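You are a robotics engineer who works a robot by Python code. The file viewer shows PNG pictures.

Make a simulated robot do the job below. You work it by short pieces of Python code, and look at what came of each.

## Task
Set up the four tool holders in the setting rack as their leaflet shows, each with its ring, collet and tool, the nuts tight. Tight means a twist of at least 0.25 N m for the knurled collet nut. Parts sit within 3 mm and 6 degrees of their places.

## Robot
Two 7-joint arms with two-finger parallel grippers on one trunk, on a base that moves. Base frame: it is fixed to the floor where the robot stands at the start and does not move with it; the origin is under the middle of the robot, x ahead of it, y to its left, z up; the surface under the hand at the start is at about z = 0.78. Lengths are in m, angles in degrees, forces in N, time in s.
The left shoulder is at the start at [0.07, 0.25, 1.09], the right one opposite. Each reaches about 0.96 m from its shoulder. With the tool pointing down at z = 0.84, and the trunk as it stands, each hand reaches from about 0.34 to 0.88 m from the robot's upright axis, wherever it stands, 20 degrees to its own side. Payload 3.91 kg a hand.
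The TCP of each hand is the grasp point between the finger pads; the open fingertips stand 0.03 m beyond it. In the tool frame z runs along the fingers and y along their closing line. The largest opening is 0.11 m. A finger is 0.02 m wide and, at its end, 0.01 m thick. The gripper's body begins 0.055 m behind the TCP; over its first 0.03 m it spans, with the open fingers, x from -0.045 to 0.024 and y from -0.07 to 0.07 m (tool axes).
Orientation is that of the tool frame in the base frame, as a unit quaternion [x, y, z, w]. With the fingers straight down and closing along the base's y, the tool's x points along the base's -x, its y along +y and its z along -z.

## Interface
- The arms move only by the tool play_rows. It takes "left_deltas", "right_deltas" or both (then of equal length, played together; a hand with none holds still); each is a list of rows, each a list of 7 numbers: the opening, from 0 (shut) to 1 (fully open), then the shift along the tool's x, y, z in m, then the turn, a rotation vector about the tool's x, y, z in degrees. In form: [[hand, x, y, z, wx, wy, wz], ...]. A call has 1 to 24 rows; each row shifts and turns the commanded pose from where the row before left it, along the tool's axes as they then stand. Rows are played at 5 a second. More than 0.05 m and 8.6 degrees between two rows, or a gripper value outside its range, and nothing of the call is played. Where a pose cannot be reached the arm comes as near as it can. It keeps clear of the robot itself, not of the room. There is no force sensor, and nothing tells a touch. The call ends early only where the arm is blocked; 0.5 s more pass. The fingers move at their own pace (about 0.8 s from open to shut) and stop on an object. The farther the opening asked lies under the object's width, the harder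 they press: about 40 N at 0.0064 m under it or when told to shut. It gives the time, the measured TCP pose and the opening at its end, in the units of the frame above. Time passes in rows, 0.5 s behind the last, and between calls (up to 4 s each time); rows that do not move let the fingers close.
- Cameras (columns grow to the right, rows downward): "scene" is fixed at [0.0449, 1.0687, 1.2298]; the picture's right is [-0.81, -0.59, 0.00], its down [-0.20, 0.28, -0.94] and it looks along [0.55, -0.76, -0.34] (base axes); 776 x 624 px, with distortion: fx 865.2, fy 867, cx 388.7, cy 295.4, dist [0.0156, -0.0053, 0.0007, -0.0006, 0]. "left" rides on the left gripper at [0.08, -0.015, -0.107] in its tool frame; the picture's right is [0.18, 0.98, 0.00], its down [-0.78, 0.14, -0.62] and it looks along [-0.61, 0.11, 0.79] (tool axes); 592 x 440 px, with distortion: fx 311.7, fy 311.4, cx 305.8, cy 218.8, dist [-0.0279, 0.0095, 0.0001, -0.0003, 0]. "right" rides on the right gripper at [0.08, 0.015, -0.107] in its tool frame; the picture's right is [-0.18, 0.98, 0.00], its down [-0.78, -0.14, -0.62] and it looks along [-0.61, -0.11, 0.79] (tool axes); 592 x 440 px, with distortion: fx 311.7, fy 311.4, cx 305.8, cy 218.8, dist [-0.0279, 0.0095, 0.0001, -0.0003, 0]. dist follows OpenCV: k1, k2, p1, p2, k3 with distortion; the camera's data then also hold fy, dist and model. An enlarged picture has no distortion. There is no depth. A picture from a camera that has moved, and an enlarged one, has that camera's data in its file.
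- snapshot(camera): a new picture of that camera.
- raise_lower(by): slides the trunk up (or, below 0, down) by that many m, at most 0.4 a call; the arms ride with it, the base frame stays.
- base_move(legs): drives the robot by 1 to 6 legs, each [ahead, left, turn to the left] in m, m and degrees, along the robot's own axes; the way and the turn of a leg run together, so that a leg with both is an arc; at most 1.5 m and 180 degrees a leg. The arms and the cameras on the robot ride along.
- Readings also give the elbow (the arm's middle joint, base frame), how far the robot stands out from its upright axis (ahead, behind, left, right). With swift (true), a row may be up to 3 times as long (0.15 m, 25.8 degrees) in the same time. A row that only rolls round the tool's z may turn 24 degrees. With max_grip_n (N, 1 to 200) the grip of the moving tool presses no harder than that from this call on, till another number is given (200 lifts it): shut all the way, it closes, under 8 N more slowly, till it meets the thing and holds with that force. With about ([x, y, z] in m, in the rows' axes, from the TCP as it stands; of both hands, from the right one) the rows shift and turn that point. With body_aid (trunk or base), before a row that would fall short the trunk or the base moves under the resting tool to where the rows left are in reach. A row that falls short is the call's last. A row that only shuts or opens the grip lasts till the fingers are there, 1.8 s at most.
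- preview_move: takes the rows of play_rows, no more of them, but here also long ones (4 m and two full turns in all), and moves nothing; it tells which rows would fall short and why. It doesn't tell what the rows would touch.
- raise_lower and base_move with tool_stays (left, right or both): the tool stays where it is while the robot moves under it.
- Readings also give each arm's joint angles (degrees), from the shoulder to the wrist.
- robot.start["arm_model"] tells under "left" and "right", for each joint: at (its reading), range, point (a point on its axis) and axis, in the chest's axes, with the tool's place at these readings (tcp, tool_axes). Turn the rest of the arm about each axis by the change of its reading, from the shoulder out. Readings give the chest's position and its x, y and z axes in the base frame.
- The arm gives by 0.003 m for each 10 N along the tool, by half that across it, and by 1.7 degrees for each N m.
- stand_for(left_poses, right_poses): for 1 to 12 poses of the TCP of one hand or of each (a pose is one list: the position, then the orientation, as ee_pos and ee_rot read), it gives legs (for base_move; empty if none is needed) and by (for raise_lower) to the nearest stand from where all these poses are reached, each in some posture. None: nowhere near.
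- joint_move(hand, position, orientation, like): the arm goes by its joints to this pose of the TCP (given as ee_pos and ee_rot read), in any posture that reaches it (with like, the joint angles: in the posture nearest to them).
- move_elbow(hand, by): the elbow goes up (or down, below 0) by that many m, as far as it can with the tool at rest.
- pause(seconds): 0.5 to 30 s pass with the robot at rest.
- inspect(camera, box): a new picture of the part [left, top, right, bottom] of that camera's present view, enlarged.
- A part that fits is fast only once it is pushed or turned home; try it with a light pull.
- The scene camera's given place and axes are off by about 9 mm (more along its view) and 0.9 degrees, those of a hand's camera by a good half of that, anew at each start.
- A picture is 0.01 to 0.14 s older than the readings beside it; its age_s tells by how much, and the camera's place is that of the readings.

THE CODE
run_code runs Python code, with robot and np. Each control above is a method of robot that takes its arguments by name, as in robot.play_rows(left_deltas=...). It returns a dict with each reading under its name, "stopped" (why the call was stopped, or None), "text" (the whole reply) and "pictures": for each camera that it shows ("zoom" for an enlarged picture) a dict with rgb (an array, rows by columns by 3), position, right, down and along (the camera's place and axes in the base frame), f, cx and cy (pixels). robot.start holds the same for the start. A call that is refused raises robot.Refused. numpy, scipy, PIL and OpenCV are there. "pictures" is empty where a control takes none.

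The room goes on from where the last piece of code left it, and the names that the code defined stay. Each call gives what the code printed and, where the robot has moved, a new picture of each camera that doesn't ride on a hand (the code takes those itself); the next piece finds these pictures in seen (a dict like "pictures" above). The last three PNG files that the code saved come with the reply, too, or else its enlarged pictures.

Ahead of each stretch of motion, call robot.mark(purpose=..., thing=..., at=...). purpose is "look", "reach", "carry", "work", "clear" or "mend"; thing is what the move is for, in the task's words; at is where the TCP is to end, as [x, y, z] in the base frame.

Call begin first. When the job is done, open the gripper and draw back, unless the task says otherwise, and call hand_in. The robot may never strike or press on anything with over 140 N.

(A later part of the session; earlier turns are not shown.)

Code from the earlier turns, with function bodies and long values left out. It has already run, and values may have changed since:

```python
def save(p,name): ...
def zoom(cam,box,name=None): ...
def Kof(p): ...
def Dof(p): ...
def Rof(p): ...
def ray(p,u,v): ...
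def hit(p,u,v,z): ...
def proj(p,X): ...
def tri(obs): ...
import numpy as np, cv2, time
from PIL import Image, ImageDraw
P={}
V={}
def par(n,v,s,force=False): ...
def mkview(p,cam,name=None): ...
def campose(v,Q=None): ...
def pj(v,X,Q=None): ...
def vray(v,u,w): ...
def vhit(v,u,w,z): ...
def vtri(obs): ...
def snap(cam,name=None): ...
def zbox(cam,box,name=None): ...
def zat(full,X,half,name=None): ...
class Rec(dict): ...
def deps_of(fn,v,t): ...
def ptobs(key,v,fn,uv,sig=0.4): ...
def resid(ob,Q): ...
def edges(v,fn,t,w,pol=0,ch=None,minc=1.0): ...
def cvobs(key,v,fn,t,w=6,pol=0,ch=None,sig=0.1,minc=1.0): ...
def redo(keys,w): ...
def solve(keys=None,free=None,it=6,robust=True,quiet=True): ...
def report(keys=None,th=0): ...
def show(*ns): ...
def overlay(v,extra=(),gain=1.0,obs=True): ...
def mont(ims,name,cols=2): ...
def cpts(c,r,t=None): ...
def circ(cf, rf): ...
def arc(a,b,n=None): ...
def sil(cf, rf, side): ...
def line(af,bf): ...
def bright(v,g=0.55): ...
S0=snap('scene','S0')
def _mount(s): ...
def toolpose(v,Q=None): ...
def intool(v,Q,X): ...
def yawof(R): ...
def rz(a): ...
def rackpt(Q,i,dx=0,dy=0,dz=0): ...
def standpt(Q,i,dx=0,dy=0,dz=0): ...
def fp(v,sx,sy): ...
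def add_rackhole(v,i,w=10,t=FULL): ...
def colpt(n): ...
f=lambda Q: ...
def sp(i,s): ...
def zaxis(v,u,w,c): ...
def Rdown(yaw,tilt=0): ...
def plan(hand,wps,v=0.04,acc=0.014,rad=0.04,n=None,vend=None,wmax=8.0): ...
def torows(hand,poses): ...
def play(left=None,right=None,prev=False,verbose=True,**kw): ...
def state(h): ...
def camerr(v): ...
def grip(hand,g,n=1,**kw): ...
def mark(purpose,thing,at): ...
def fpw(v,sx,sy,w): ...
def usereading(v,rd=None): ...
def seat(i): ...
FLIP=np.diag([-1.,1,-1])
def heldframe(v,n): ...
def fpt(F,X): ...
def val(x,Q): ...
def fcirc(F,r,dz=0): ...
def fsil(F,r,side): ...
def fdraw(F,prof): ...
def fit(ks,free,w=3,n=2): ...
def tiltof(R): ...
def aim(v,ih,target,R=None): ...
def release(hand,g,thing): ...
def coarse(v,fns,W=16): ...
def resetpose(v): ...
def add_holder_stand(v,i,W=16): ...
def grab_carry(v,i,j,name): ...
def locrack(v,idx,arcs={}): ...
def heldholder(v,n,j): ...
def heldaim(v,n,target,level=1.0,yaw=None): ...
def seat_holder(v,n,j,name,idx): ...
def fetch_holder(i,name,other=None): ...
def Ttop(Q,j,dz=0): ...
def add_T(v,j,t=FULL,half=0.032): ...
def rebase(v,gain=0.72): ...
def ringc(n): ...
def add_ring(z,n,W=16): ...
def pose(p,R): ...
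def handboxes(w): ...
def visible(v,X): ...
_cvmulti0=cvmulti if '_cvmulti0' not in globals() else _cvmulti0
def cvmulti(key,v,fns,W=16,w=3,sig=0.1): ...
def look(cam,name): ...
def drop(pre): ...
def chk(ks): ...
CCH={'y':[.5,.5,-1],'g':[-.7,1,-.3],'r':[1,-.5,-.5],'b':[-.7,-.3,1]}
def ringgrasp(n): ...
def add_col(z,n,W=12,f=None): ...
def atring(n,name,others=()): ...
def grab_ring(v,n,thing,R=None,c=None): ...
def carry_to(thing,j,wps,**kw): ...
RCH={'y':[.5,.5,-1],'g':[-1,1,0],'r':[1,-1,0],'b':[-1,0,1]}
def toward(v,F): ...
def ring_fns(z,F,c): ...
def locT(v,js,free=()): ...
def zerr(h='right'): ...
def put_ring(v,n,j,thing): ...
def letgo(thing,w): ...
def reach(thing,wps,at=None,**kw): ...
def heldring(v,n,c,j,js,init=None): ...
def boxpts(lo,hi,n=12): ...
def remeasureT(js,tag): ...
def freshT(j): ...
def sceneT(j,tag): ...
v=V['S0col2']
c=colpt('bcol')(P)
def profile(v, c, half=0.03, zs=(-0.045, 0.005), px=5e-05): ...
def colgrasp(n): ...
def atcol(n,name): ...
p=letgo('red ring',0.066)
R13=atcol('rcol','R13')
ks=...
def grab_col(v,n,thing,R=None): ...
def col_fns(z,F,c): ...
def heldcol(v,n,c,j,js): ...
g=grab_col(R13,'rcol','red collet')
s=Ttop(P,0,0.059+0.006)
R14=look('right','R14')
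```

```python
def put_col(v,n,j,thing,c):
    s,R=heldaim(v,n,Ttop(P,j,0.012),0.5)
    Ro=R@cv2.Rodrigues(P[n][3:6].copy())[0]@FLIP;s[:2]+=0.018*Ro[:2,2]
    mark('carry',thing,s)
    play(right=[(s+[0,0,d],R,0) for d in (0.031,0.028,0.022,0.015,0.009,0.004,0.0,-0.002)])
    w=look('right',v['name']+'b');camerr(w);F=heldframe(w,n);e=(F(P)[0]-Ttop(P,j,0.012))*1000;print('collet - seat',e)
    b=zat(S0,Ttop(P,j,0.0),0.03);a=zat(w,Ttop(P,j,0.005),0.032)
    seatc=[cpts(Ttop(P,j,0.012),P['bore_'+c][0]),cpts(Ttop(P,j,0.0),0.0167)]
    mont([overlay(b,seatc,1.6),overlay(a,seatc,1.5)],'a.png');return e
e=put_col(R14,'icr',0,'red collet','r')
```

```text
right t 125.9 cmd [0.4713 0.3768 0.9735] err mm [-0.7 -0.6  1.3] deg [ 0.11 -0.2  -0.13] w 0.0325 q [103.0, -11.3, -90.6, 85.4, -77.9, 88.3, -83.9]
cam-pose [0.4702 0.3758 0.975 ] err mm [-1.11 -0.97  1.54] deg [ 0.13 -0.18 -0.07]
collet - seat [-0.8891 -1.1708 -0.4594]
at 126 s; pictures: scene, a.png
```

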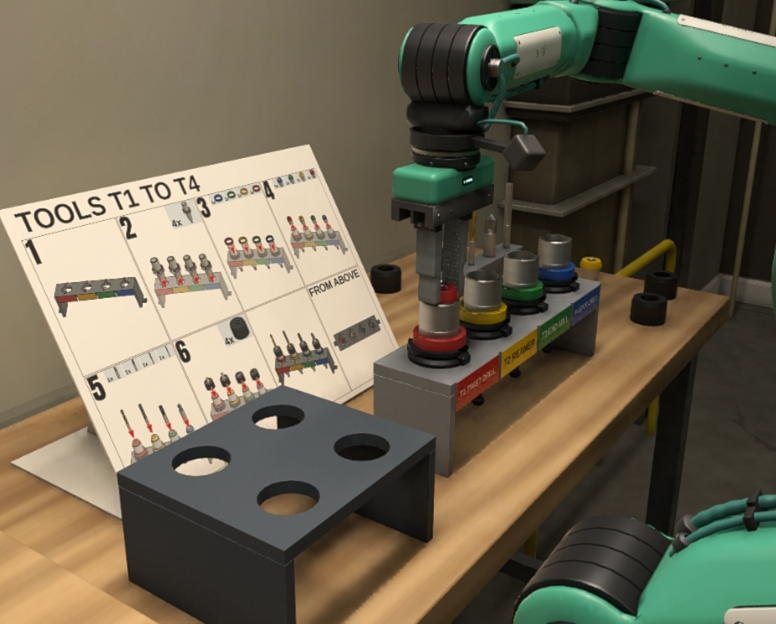

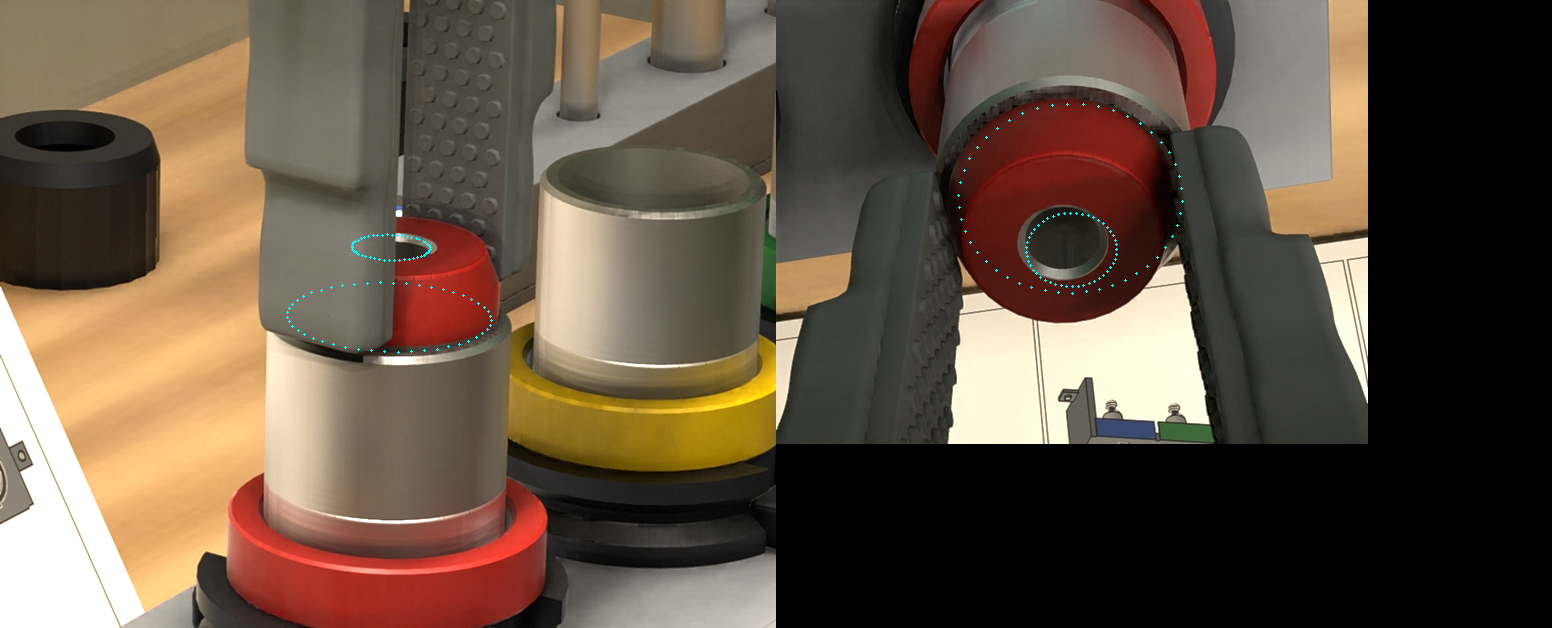

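```python
p=letgo('red collet',0.05);g=colgrasp('ycol')
reach('yellow collet',[(p+[0,0,0.045],),([0.545,-0.10,1.01],Rdown(0),0.052),(g+[0,0,0.06],),(g+[0,0,0.022],)],g,rad=[0.02,0.07,0.03],vend=(0.02,0.015))
R15=atcol('ycol','R15')
def colframe(j):
    def f(Q):
        c=Q['C%d'%j];return rackpt(Q,j,dz=Q['hz'][0]-Q['rack'][2]+0.012)+c[:3],cv2.Rodrigues(np.r_[c[3:5],0.])[0]
    return f
def scenecol(j,c,tag):
    if 'C%d'%j not in P: par('C%d'%j,[0,0,0,0,0],[.0006,.0006,.002,.015,.015])
    F=colframe(j);b=zat(S0,Ttop(P,j,0.005),0.03,'S%sC%d'%(tag,j));ks=cvmulti(b['name'],b,col_fns(b,F,c),10,3);fit(ks,['C%d'%j]);chk(ks);show('C%d'%j);return b
b=scenecol(0,'r','15');mont([overlay(b,[],1.4),profile(b,Ttop(P,0),0.025,(-0.012,0.02),0.00007)],'b.png')
```

```text
preview 21 rows: every row is in reach
right t 131.9 cmd [ 0.5542 -0.2118  0.8611] err mm [-3.  -2.2  1.3] deg [ 0.   -0.23  0.  ] w 0.0525 q [89.9, 68.7, -95.4, 113.4, -92.5, 84.7, -135.2]
R15ycol_e 30 0.02
cam-pose [ 0.5513 -0.2144  0.8626] err mm [-2.96 -2.61  1.47] deg [-0.05 -0.3  -0.05]
S15C0 20 0.13 | S15C0.1 30 0.16
C0 [-0.36 -0.7   0.61 37.41 23.54] +- [0.32 0.51 0.21 5.75 6.69]
at 132 s; pictures: scene, a.png, b.png
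```

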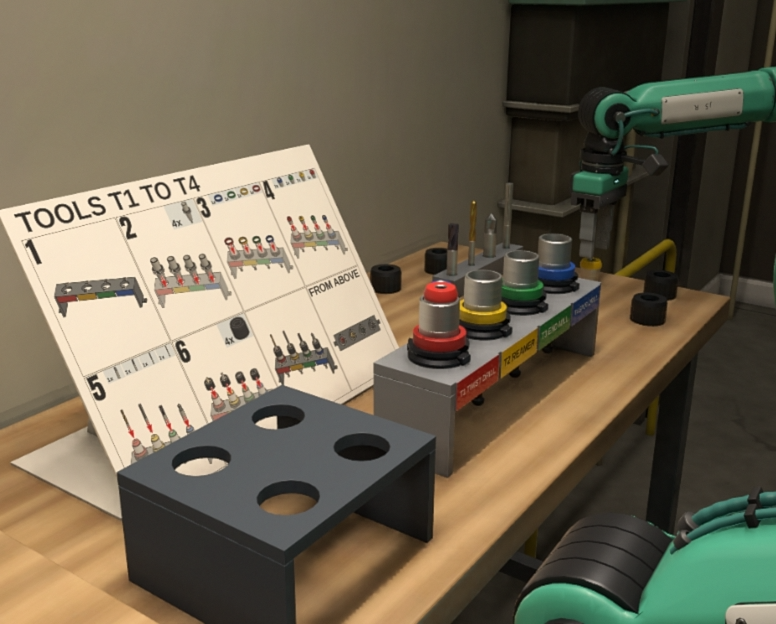

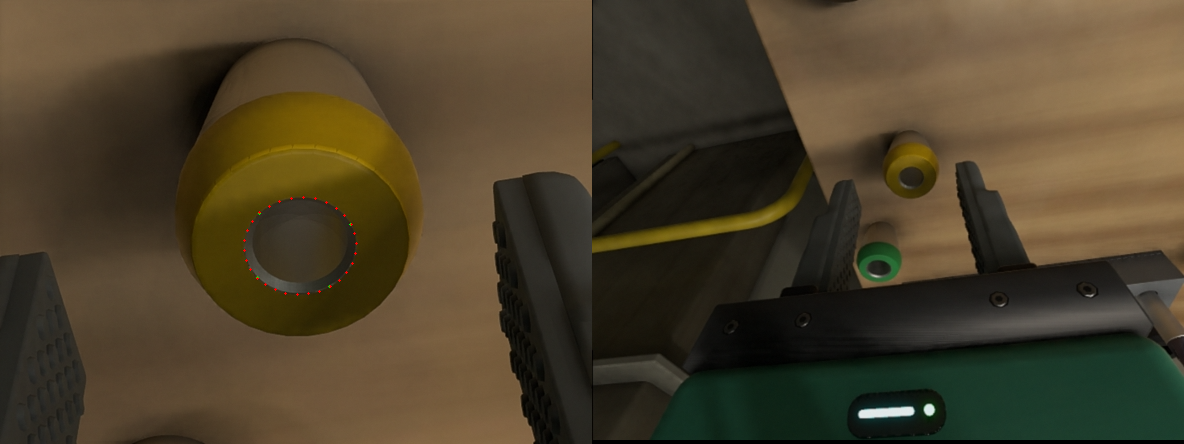

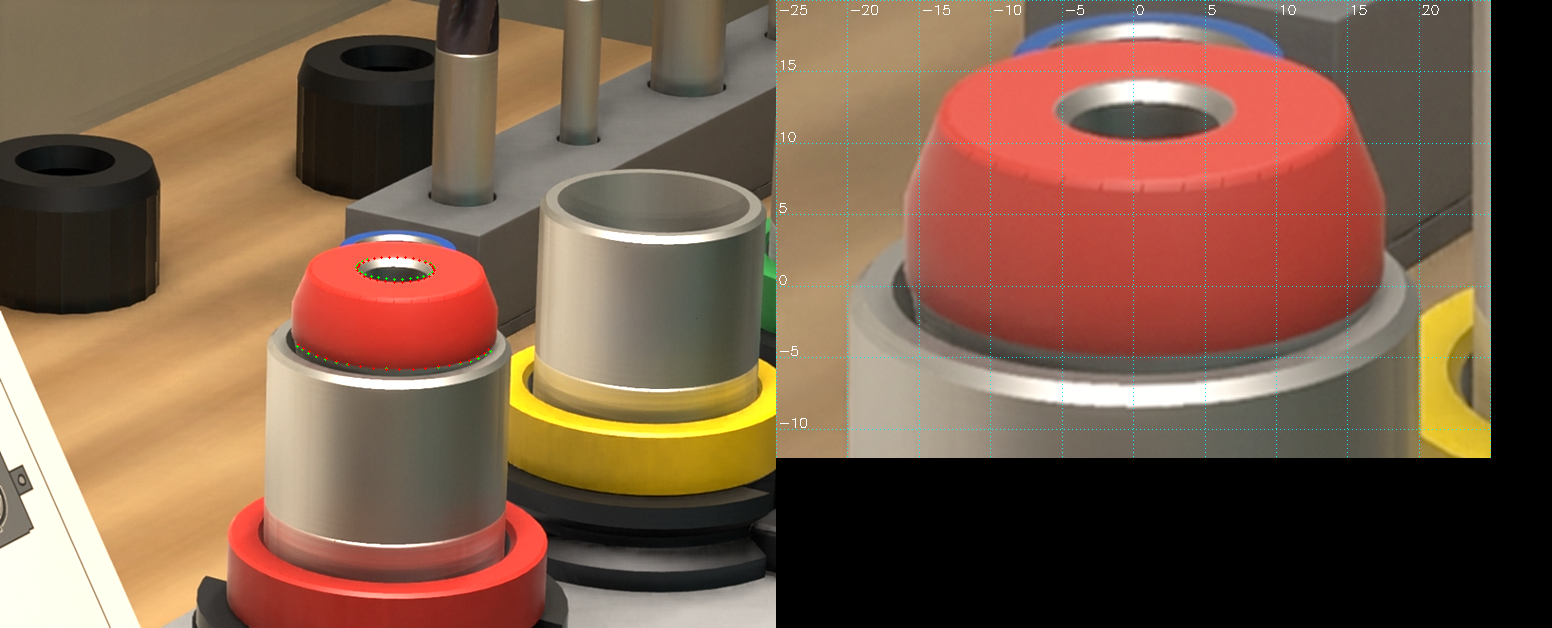

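```python
par('colh',[0.0167,0.012],[0.0003,0.001])
def col_fns(z,F,c):
    a=toward(z,F);ch=RCH[c]
    return [(fcirc(F,lambda Q:Q['colh'][0],lambda Q:-Q['colh'][1]),arc(a-70,a+70,20),-1,ch),(fcirc(F,'bore_'+c),arc(0,348,30),1,CCH[c])]
ks=[]
for vn,n in [('R15ycol','ycol'),('R13rcol','rcol'),('R2bcol','bcol'),('R1gcol','gcol'),('S0col2','bcol'),('S0col','gcol')]:
    F=lambda Q,n=n:(colpt(n)(Q),np.eye(3));ks+=_cvmulti0(vn+n+'_hd',V[vn],col_fns(V[vn],F,n[0])[:1],0,5)
fit(ks,['colh']);chk(ks);show('colh')
g=grab_col(R15,'ycol','yellow collet')
s=Ttop(P,1,0.060+0.007)
carry_to('yellow collet',1,[(g+[0,0,0.10],),([0.53,-0.04,1.035],),(s+[0,0,0.03],),(s,)],rad=[0.04,0.08,0.03],vend=(0.012,0.012))
R16=look('right','R16');heldcol(R16,'icy','y',1,[2,3])
```

```text
R15ycolycol_hd 20 0.04 | R13rcolrcol_hd 20 0.04 | R2bcolbcol_hd 20 0.03 | R1gcolgcol_hd 20 0.02 | S0col2bcol_hd 20 0.03 | S0colgcol_hd 20 0.04
colh [16.66 11.32] +- [0.03 0.05]
right t 133.4 cmd [ 0.5542 -0.2118  0.8391] err mm [ 0.1  0.3 -0. ] deg [-0.11  0.    0.11] w 0.0324 q [87.6, 67.9, -96.2, 112.4, -94.1, 82.6, -135.2]
preview 19 rows: every row is in reach
right t 138.3 cmd [0.4737 0.2874 1.0089] err mm [ 2.6 -1.1 -2.2] deg [-0.11  0.    0.11] w 0.0324 q [104.8, 1.8, -88.4, 98.2, -75.1, 89.9, -83.4]
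R16T2 33 0.28 | R16T3 15 0.25 | R16col 15 0.03 | R16col.1 30 0.07 | R16Scol 9 0.02 | R16Scol.1 12 0.05
icy [ -0.67  -0.08  20.62 -11.7    1.74  -0.  ] +- [0.1  0.03 0.17 5.32 5.49 1.  ]
cam-pose [0.4744 0.2876 1.0091] err mm [0.72 0.25 0.22] deg [-0.56  0.09  0.05]
collet bottom - holder [1.2232 0.0434 6.5992] [ 0.19 -0.11]
at 138 s; pictures: scene, a.png
```

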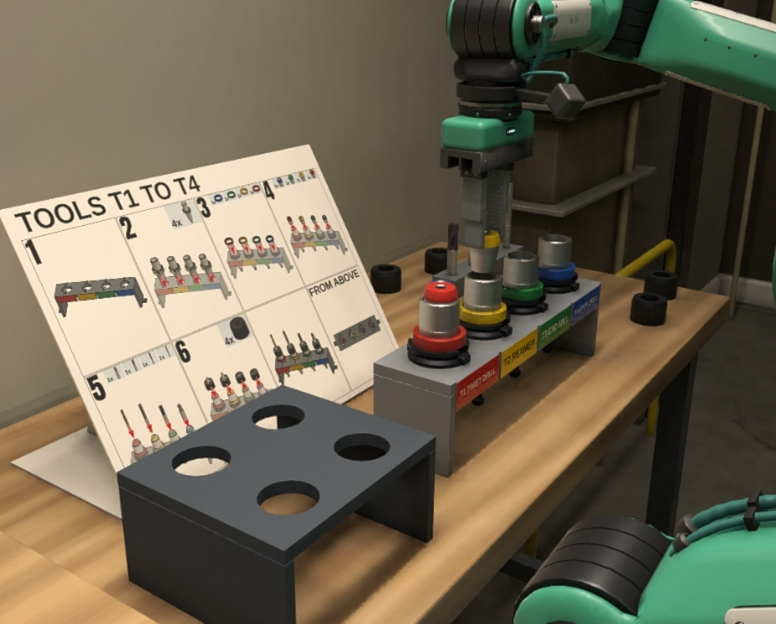

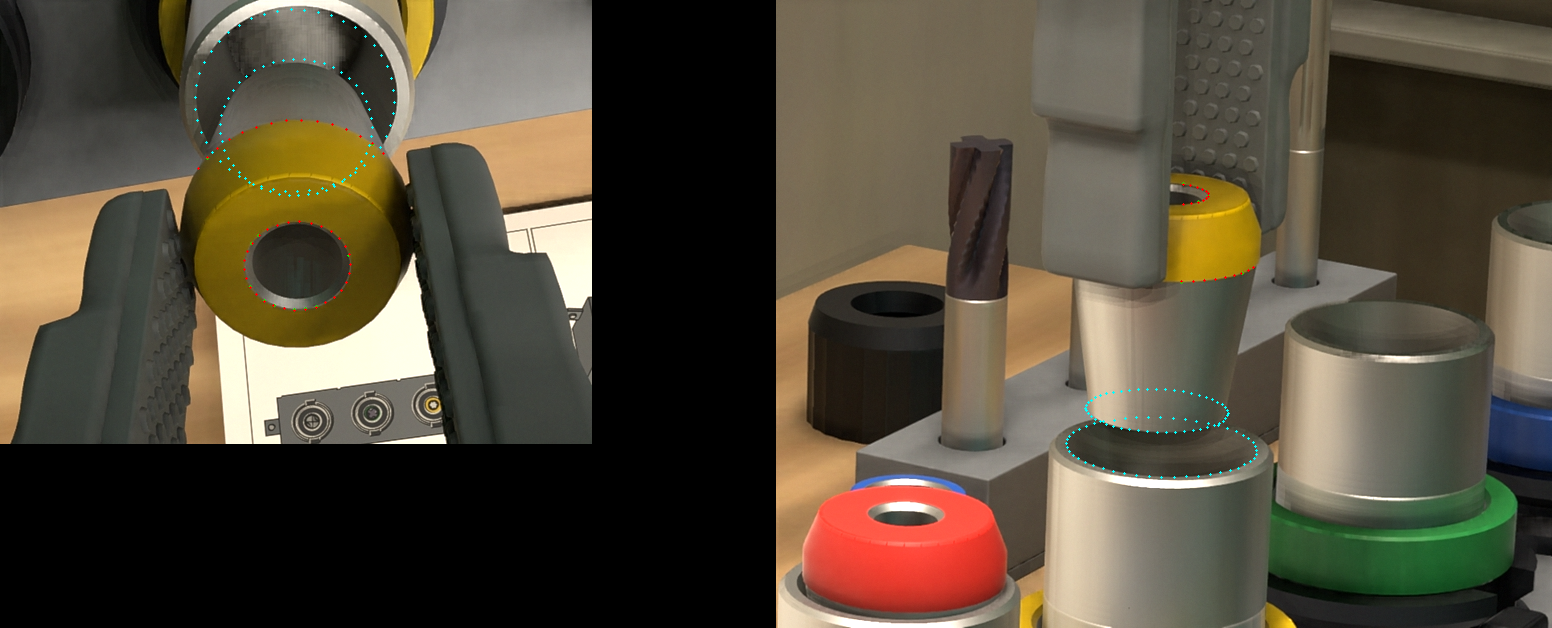

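```python
def heldcol(v,n,c,j,js=()):
    par(n,[0,0,0.020,0,0,0],[.002,.001,.002,.02,.03,.001]);F=heldframe(v,n)
    a=zat(v,F(P)[0]-[0,0,0.022],0.042,v['name']+'col');b=zat(S0,F(P)[0]-[0,0,0.025],0.03,v['name']+'Scol')
    k2=cvmulti(a['name'],a,col_fns(a,F,c),20,4)+cvmulti(b['name'],b,col_fns(b,F,c),12,4)
    t=toward(v,lambda Q:(Ttop(Q,j),np.eye(3)))
    ks=cvmulti(v['name']+'rim',a,[(circ(lambda Q:Ttop(Q,j),lambda Q:Q['hri'][0]),arc(t-100,t+100,30),1,None)],8)
    fit(ks+k2,[v['deps'][1],n]);chk(ks+k2);show(n);camerr(v)
    print('collet bottom - holder',(fpt(F,[0,0,-0.04])(P)-Ttop(P,j))*1000,tiltof(F(P)[1]))
    ex=[cpts(Ttop(P,j),P['hri'][0])]+fdraw(F,[(0.0126,-0.04)])
    mont([overlay(a,ex[1:],1.5),overlay(b,ex,1.5)],'a.png')
mont([overlay(V['R16T2'],[],1.5),overlay(V['R16T3'],[],1.5)],'b.png')
drop('R16');resetpose(R16);heldcol(R16,'icy','y',1)
```

```text
R16rim 29 0.02 | R16col 15 0.03 | R16col.1 30 0.02 | R16Scol 9 0.02 | R16Scol.1 10 0.02
icy [-0.34 -0.   20.   -8.69 -2.09  0.  ] +- [0.1  0.03 0.17 5.31 5.27 1.  ]
cam-pose [0.4752 0.2866 1.0082] err mm [ 1.52 -0.83 -0.68] deg [-0.09  0.04  0.12]
collet bottom - holder [ 1.9044 -0.583   6.3205] [-0.08 -0.41]
at 138 s; pictures: b.png, a.png
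```

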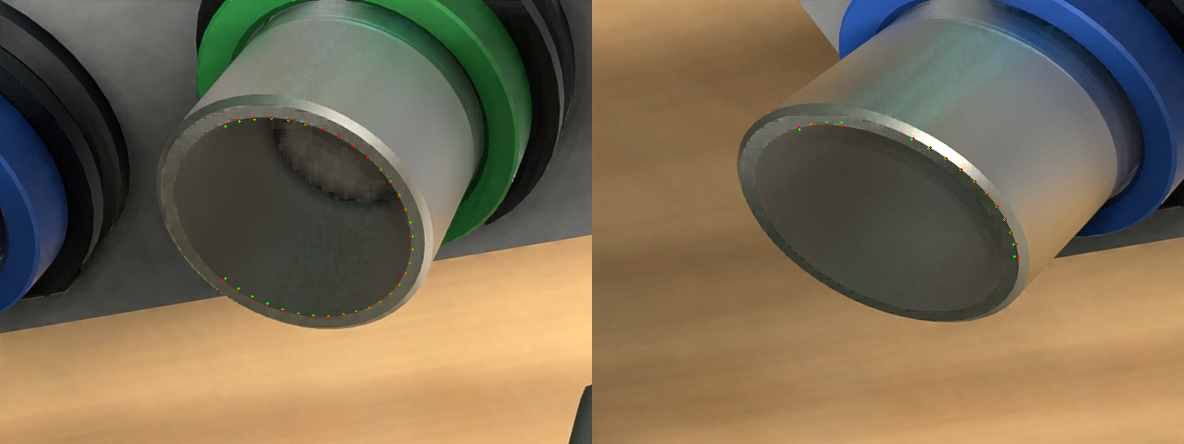

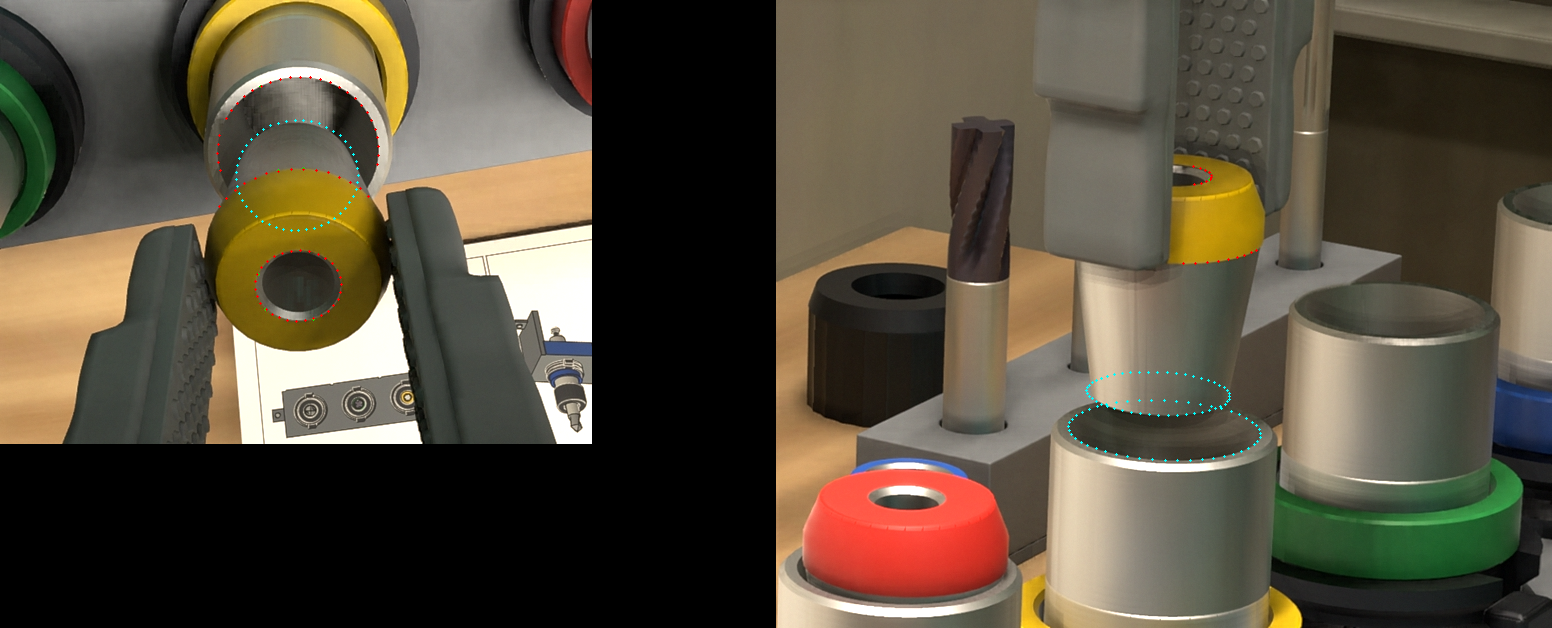

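```python
e=put_col(R16,'icy',1,'yellow collet','y')
```

```text
right t 140.3 cmd [0.4733 0.2874 0.9719] err mm [1.  0.6 2.3] deg [-0.05  0.04 -0.12] w 0.0324 q [102.9, 1.2, -91.3, 99.1, -77.3, 87.2, -82.6]
cam-pose [0.4736 0.2876 0.9742] err mm [0.25 0.15 2.26] deg [-0.03  0.02 -0.1 ]
collet - seat [0.2282 0.0715 0.2588]
at 140 s; pictures: scene, a.png
```

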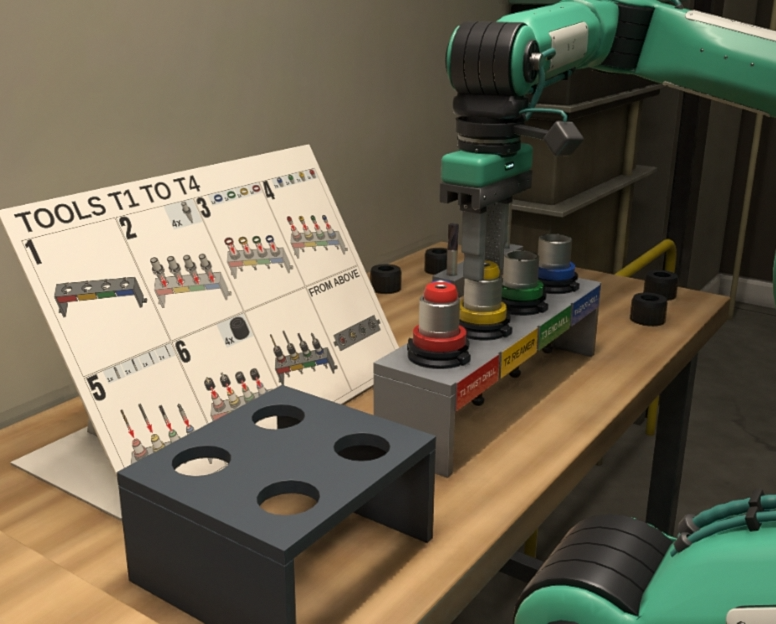

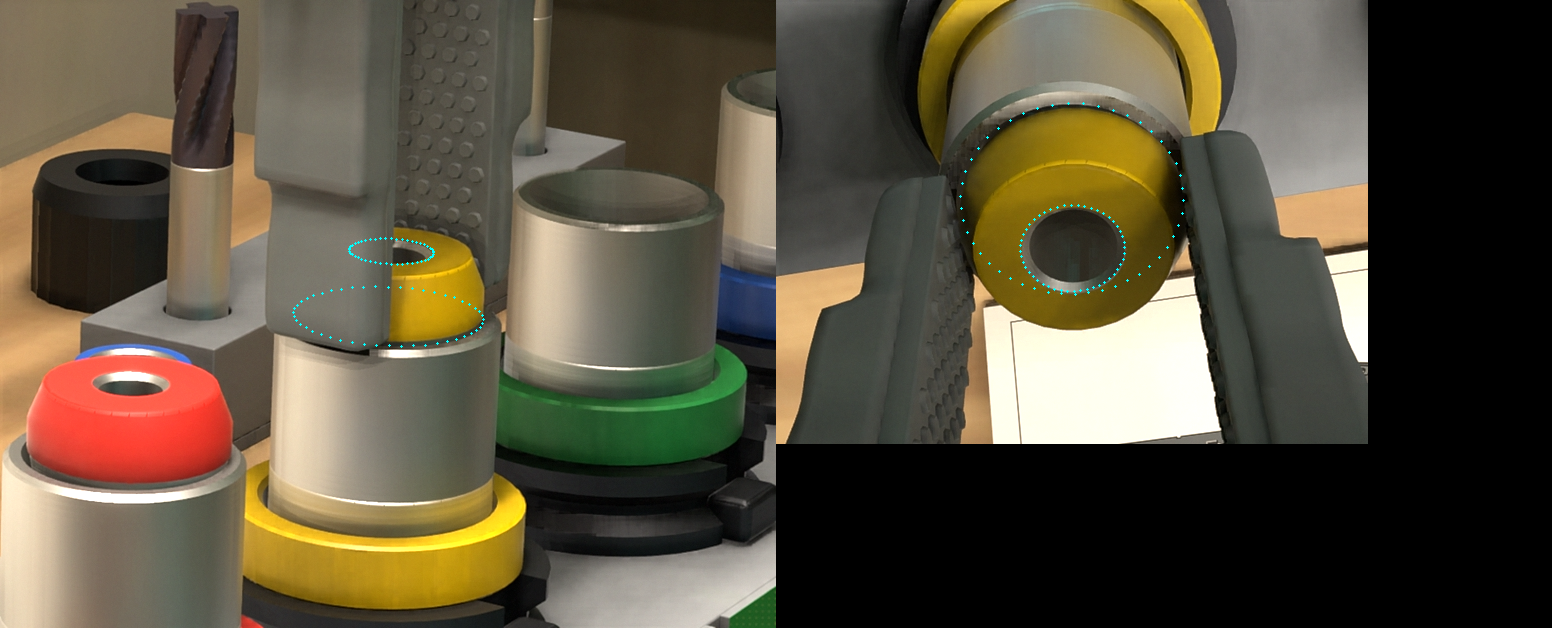

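```python
p=letgo('yellow collet',0.05);g=colgrasp('gcol')
reach('green collet',[(p+[0,0,0.045],),([0.595,-0.15,1.01],Rdown(0),0.052),(g+[0,0,0.06],),(g+[0,0,0.022],)],g,rad=[0.02,0.07,0.03],vend=(0.02,0.015))
R17=atcol('gcol','R17')
```

```text
preview 20 rows: every row is in reach
right t 145.9 cmd [ 0.6255 -0.2464  0.8611] err mm [0.1 0.3 4.1] deg [0.   0.23 0.11] w 0.0514 q [89.9, 62.9, -95.1, 97.8, -90.6, 85.0, -145.2]
R17gcol_e 30 0.02
cam-pose [ 0.6242 -0.247   0.8652] err mm [-1.33 -0.54  4.11] deg [-0.05  0.27  0.02]
at 146 s; pictures: scene, a.png
```

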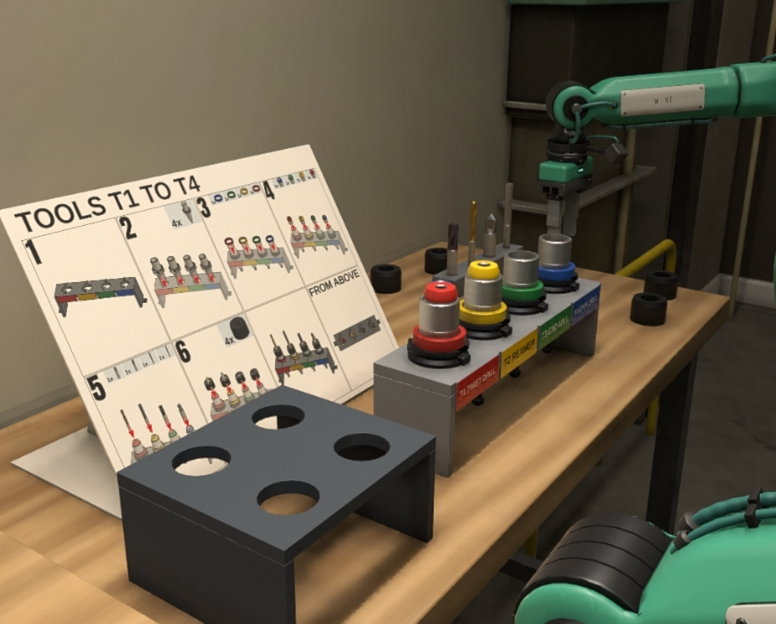

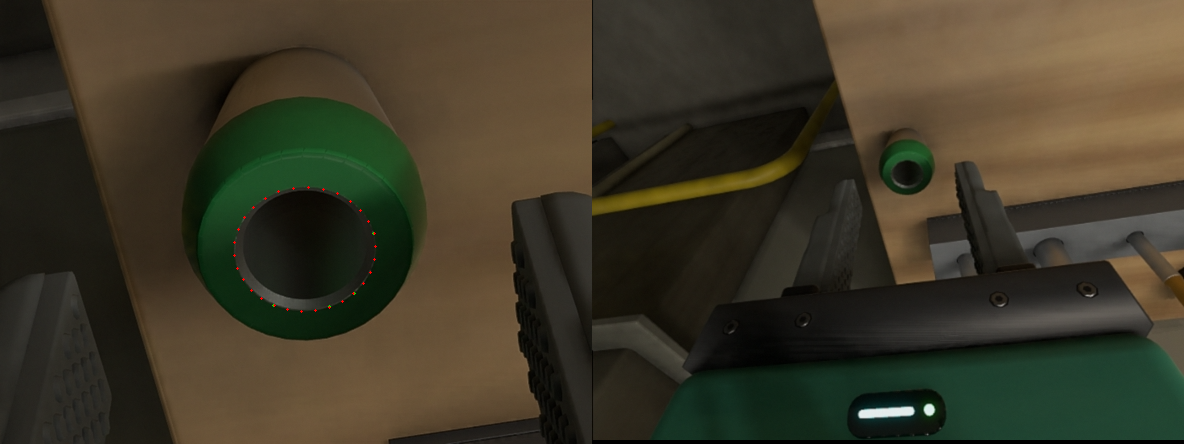

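```python
def colgrasp(n): return colpt(n)(P)+[0,0,0.0183]
g=grab_col(R17,'gcol','green collet')
s=Ttop(P,2,0.060+0.007)
carry_to('green collet',2,[(g+[0,0,0.10],),([0.56,-0.07,1.035],),(s+[0,0,0.03],),(s,)],rad=[0.04,0.08,0.03],vend=(0.012,0.012))
R18=look('right','R18');heldcol(R18,'icg','g',2)
```

```text
right t 147.5 cmd [ 0.6255 -0.2464  0.8384] err mm [-1.   0.6 -0.1] deg [ 0.23  0.23 -0.34] w 0.0321 q [87.3, 62.7, -95.7, 97.4, -92.0, 82.1, -144.7]
preview 18 rows: every row is in reach
right t 152.2 cmd [0.475  0.197  1.0089] err mm [ 0.2 -1.6 -1.1] deg [ 0.23  0.23 -0.34] w 0.0321 q [105.8, 14.8, -89.1, 109.9, -73.9, 89.2, -84.5]
R18rim 30 0.03 | R18col 18 0.04 | R18col.1 30 0.03 | R18Scol 9 0.03 | R18Scol.1 11 0.02
icg [-1.74  0.24 17.29 24.43 -8.24  0.  ] +- [0.09 0.03 0.16 4.43 4.55 1.  ]
cam-pose [0.4749 0.1971 1.0077] err mm [-0.08  0.05 -1.24] deg [ 0.28  0.26 -0.38]
collet bottom - holder [ 1.7227 -0.4244  8.4725] [-0.2   1.12]
at 152 s; pictures: scene, a.png
```

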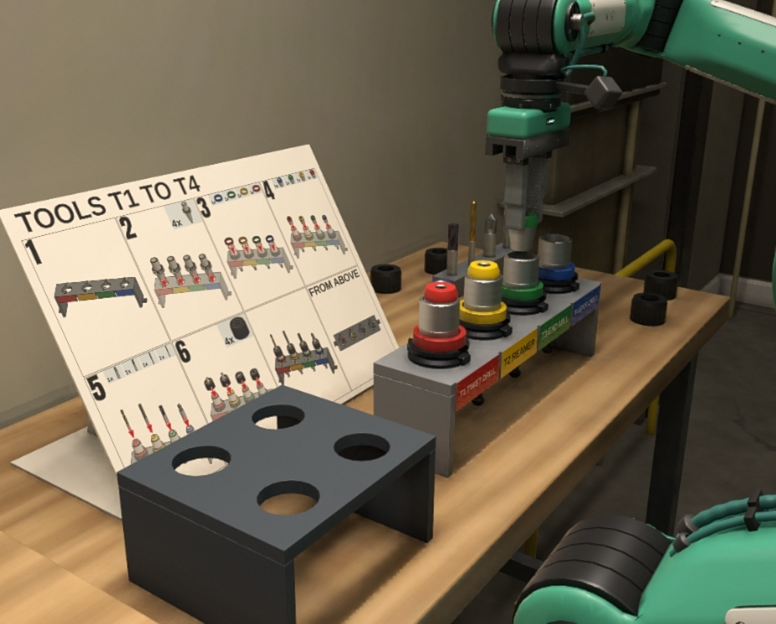

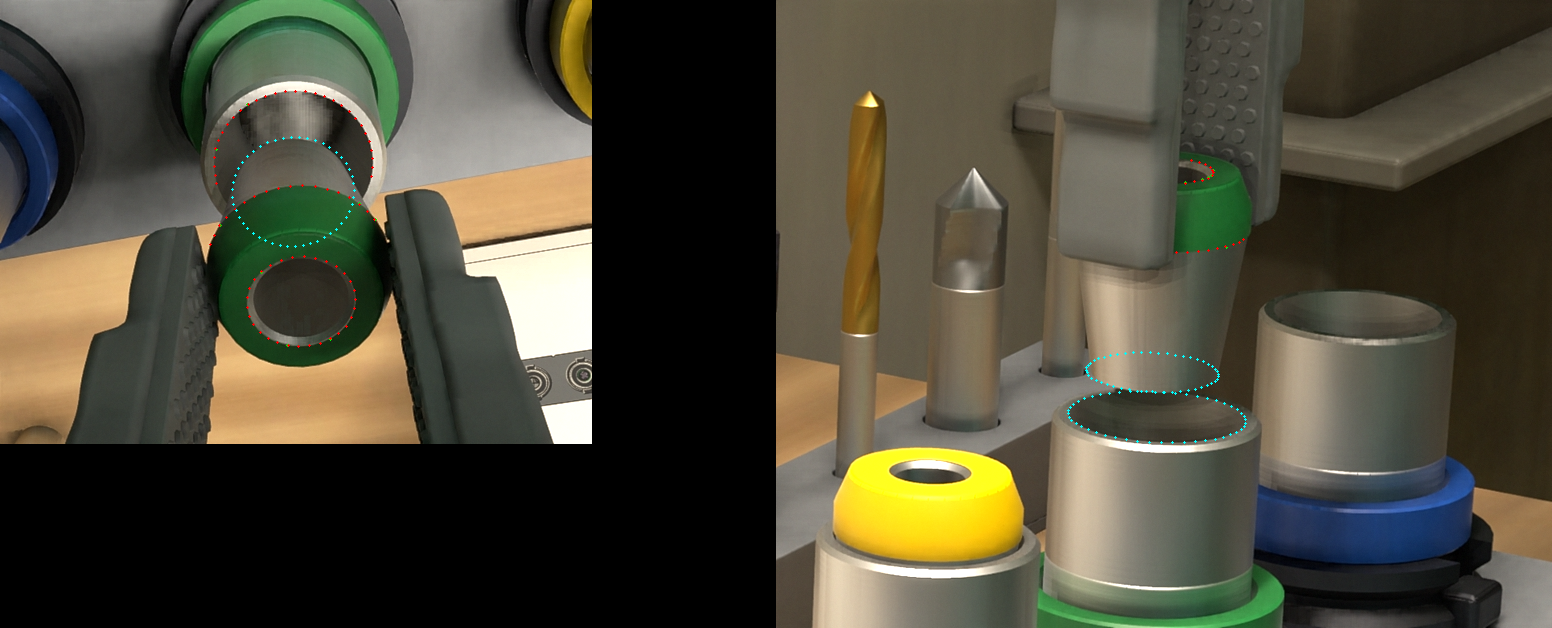

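```python
def put_col(v,n,j,thing,c):
    s,R=heldaim(v,n,Ttop(P,j,0.012),0.5)
    Ro=R@cv2.Rodrigues(P[n][3:6].copy())[0]@FLIP;s[:2]+=0.018*Ro[:2,2]
    end=max(-0.002,0.018-P[n][2]-0.001)
    mark('carry',thing,s)
    play(right=[(s+[0,0,d],R,0) for d in (0.032,0.028,0.022,0.015,0.009,0.004,end+0.0015,end)])
    w=look('right',v['name']+'b');camerr(w);F=heldframe(w,n);e=(F(P)[0]-Ttop(P,j,0.012))*1000;print('collet - seat',e)
    b=zat(S0,Ttop(P,j,0.0),0.03);a=zat(w,Ttop(P,j,0.005),0.032)
    seatc=[cpts(Ttop(P,j,0.012),P['bore_'+c][0]),cpts(Ttop(P,j,0.0),0.0167)]
    mont([overlay(b,seatc,1.6),overlay(a,seatc,1.5)],'a.png');return e
e=put_col(R18,'icg',2,'green collet','g')
```

```text
right t 154.0 cmd [0.4733 0.1967 0.9709] err mm [-1.4 -0.3  2.4] deg [-0.15 -0.25 -0.08] w 0.0321 q [102.8, 15.0, -91.4, 111.7, -77.9, 86.5, -83.3]
cam-pose [0.4723 0.1962 0.9727] err mm [-1.01 -0.46  1.75] deg [-0.14 -0.29 -0.09]
collet - seat [-0.9556 -0.3304  1.4676]
at 154 s; pictures: scene, a.png
```

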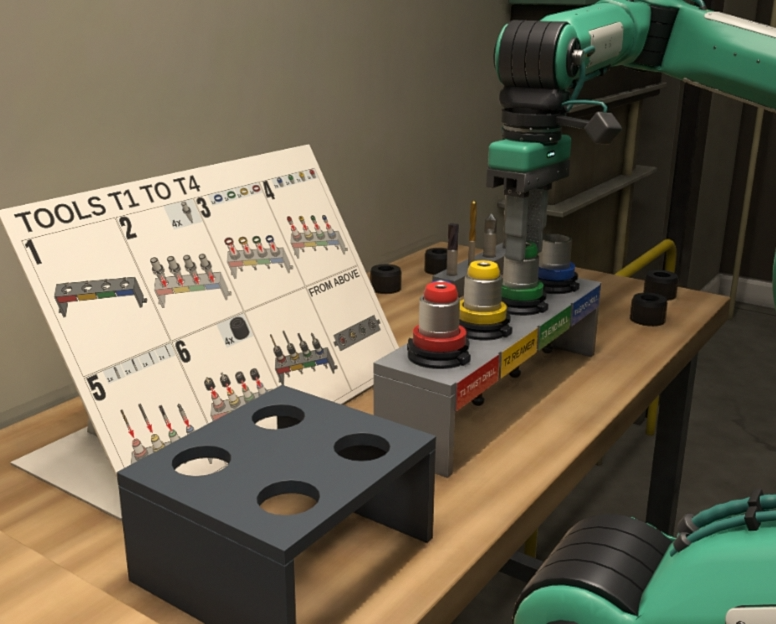

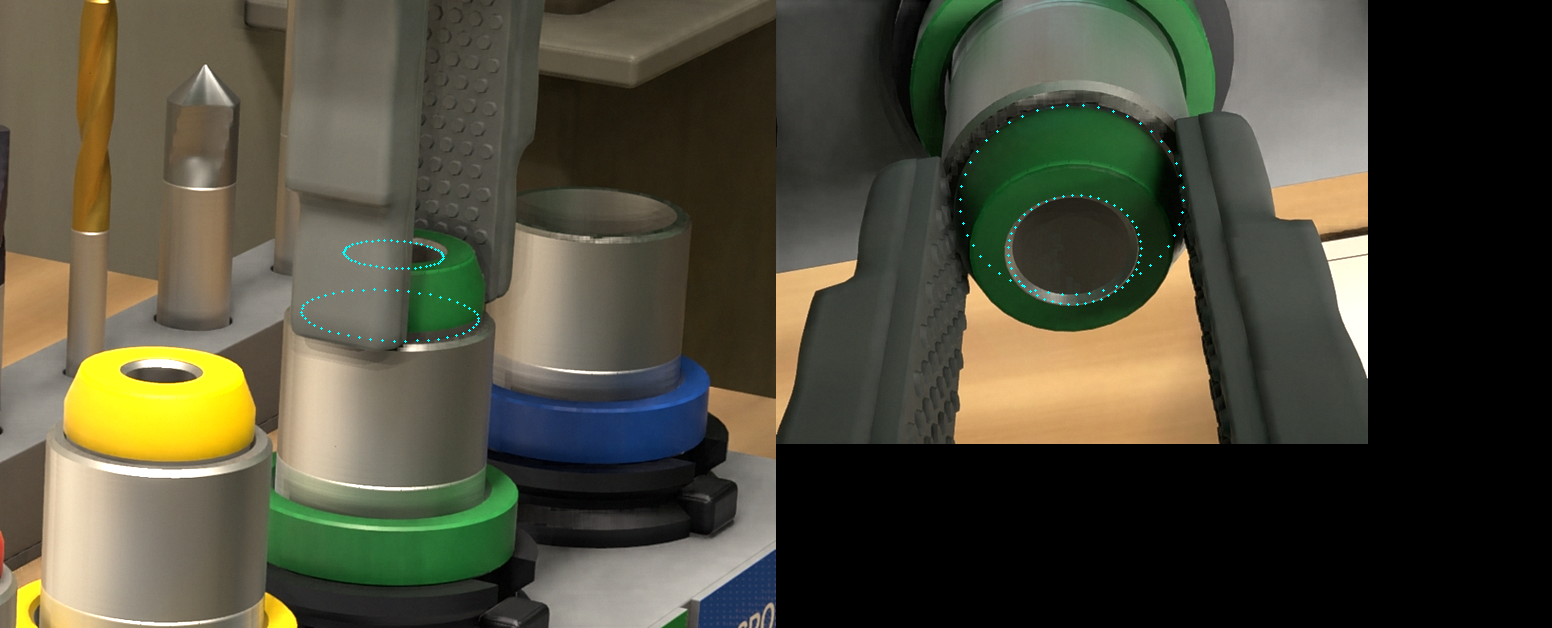

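```python
def colgrasp(n): return colpt(n)(P)+[0,0,0.019]
p=letgo('green collet',0.05);g=colgrasp('bcol');Rb=Rdown(-65)
reach('blue collet',[(p+[0,0,0.045],),([0.655,0.06,1.0],Rdown(-45),0.052),(g+[0,0,0.06],Rb),(g+[0,0,0.022],)],g,rad=[0.02,0.07,0.03],vend=(0.02,0.015))
R19=atcol('bcol','R19')
del P['C0'];drop('S15C0')
mont([overlay(scenecol(j,c,'19'),[],1.4) for j,c in enumerate('ryg')],'b.png')
```

```text
preview 13 rows: every row is in reach
right t 157.8 cmd [0.6852 0.0316 0.8611] err mm [ 1.   0.9 -1.2] deg [0.06 0.1  0.07] w 0.0516 q [94.4, 28.2, -102.4, 86.4, -85.6, 79.8, -57.7]
R19bcol_e 30 0.03
cam-pose [0.6866 0.032  0.8607] err mm [ 1.41  0.39 -0.41] deg [-0.06 -0.01  0.07]
S19C0 20 0.02 | S19C0.1 30 0.02
C0 [-0.5  -0.47  0.48  6.26  4.53] +- [0.32 0.5  0.21 5.59 6.28]
S19C1 20 0.01 | S19C1.1 30 0.02
C1 [0.77 0.31 0.02 5.76 4.27] +- [0.3  0.52 0.19 5.46 6.18]
S19C2 20 0.02 | S19C2.1 30 0.04
C2 [-0.09 -0.18  0.46  6.3   3.39] +- [0.28 0.53 0.18 5.11 5.85]
at 158 s; pictures: scene, a.png, b.png
```

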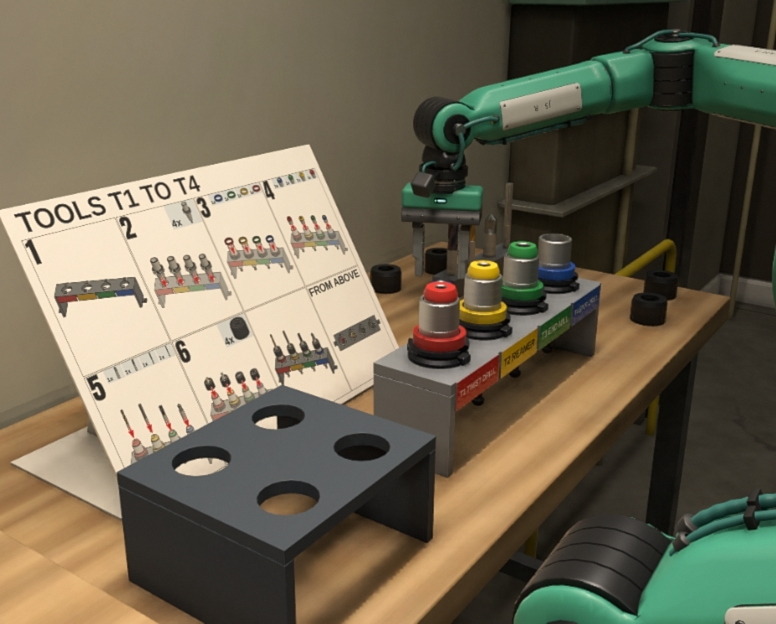

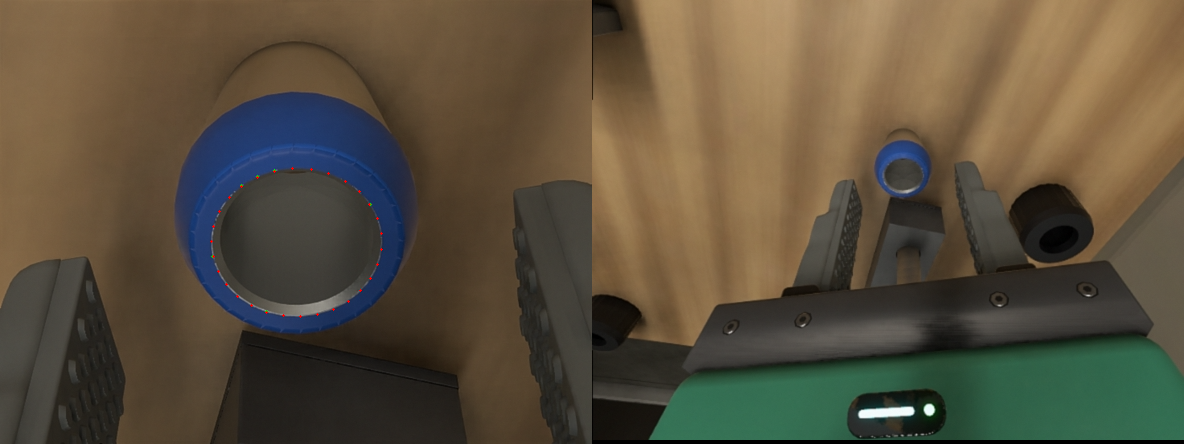

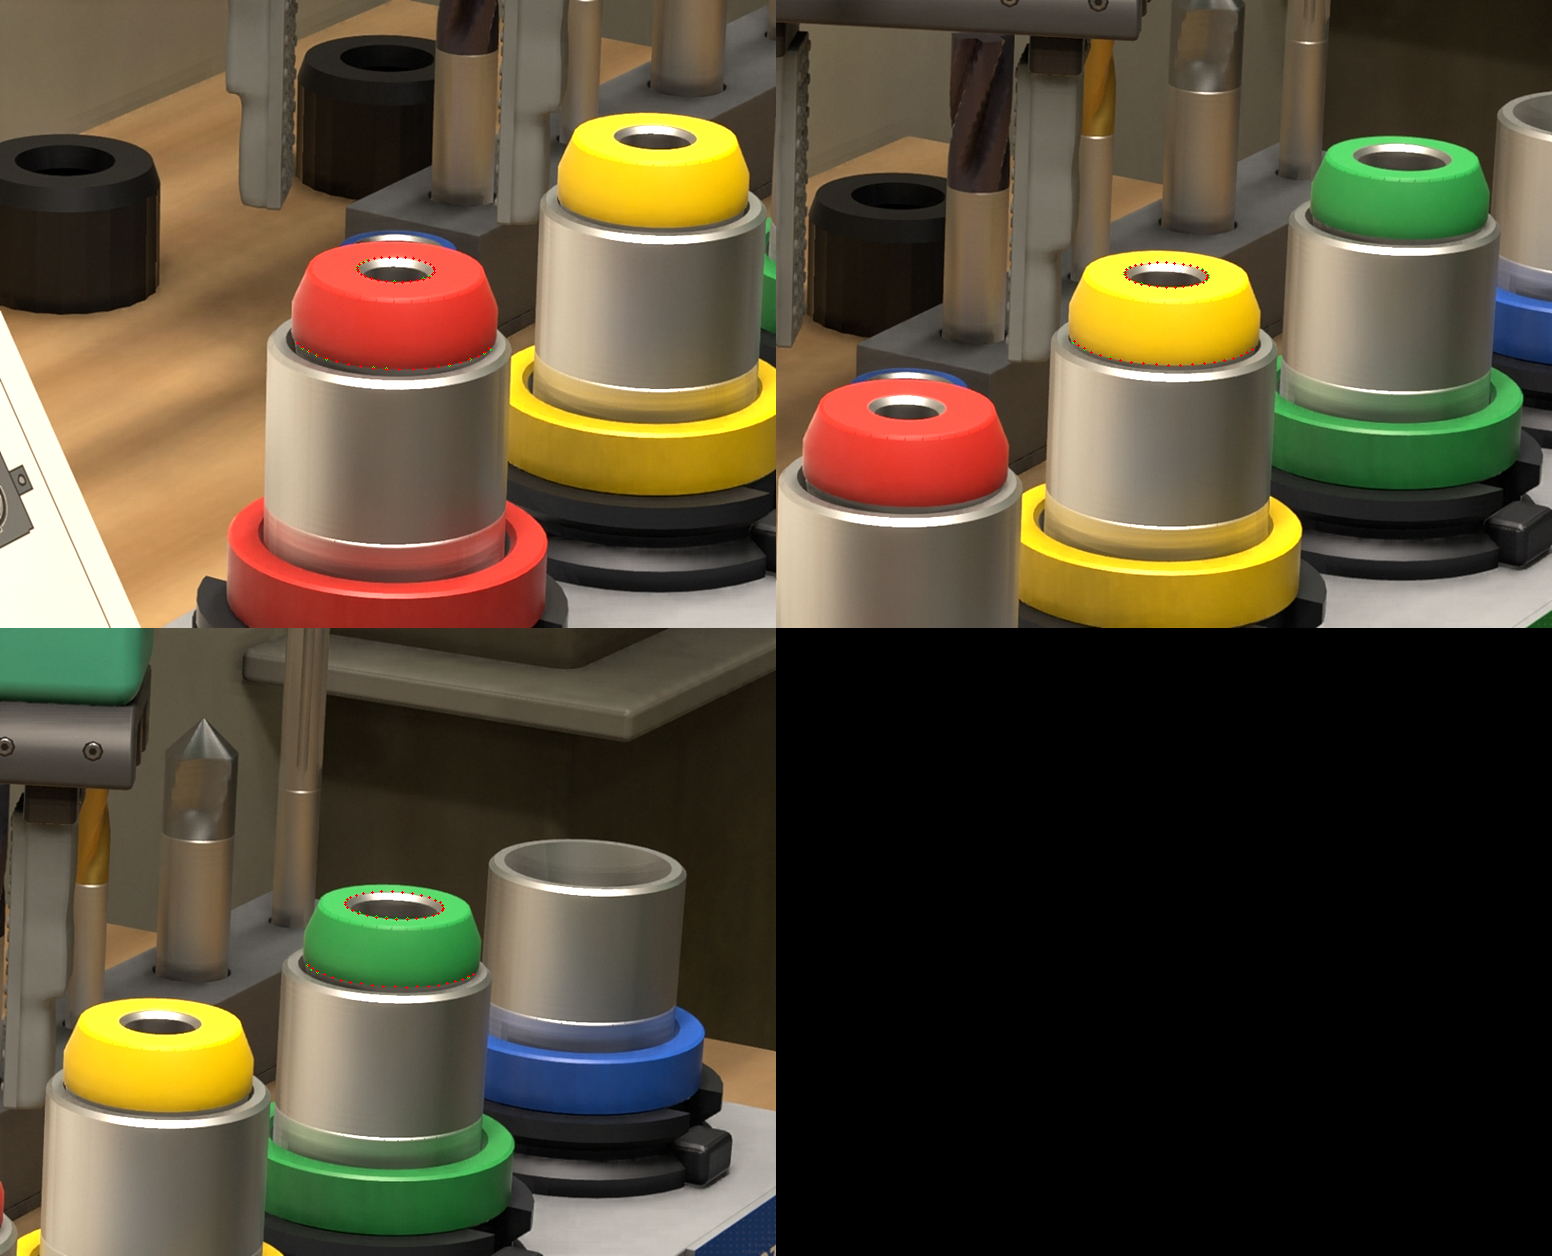

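```python
g=grab_col(R19,'bcol','blue collet',Rb)
s=Ttop(P,3,0.060+0.007)
carry_to('blue collet',3,[(g+[0,0,0.08],),([0.63,0.05,1.035],Rdown(-40)),(s+[0,0,0.03],Rdown(0)),(s,)],rad=[0.04,0.06,0.03],vend=(0.012,0.012))
R20=look('right','R20');heldcol(R20,'icb','b',3)
```

```text
right t 159.2 cmd [0.6852 0.0316 0.8391] err mm [-0.2  1.6  1.6] deg [ 0.11 -0.47  0.07] w 0.0324 q [92.7, 28.0, -103.0, 86.3, -87.2, 78.1, -57.3]
preview 14 rows: every row is in reach
right t 162.4 cmd [0.4754 0.1074 1.0089] err mm [-0.5 -0.9  1.2] deg [ 0.   -0.23  0.  ] w 0.0324 q [106.2, 28.2, -89.3, 118.8, -73.8, 90.3, -89.2]
R20rim 28 0.02 | R20col 18 0.04 | R20col.1 30 0.02 | R20Scol 9 0.04 | R20Scol.1 11 0.02
icb [-0.74  0.2  18.85 18.42 -4.5   0.  ] +- [0.09 0.03 0.15 4.13 4.13 1.  ]
cam-pose [0.4746 0.1077 1.0096] err mm [-0.84  0.29  0.67] deg [ 0.11 -0.13  0.01]
collet bottom - holder [ 0.2263 -0.1289  8.8347] [-0.39  0.94]
at 162 s; pictures: scene, a.png
```

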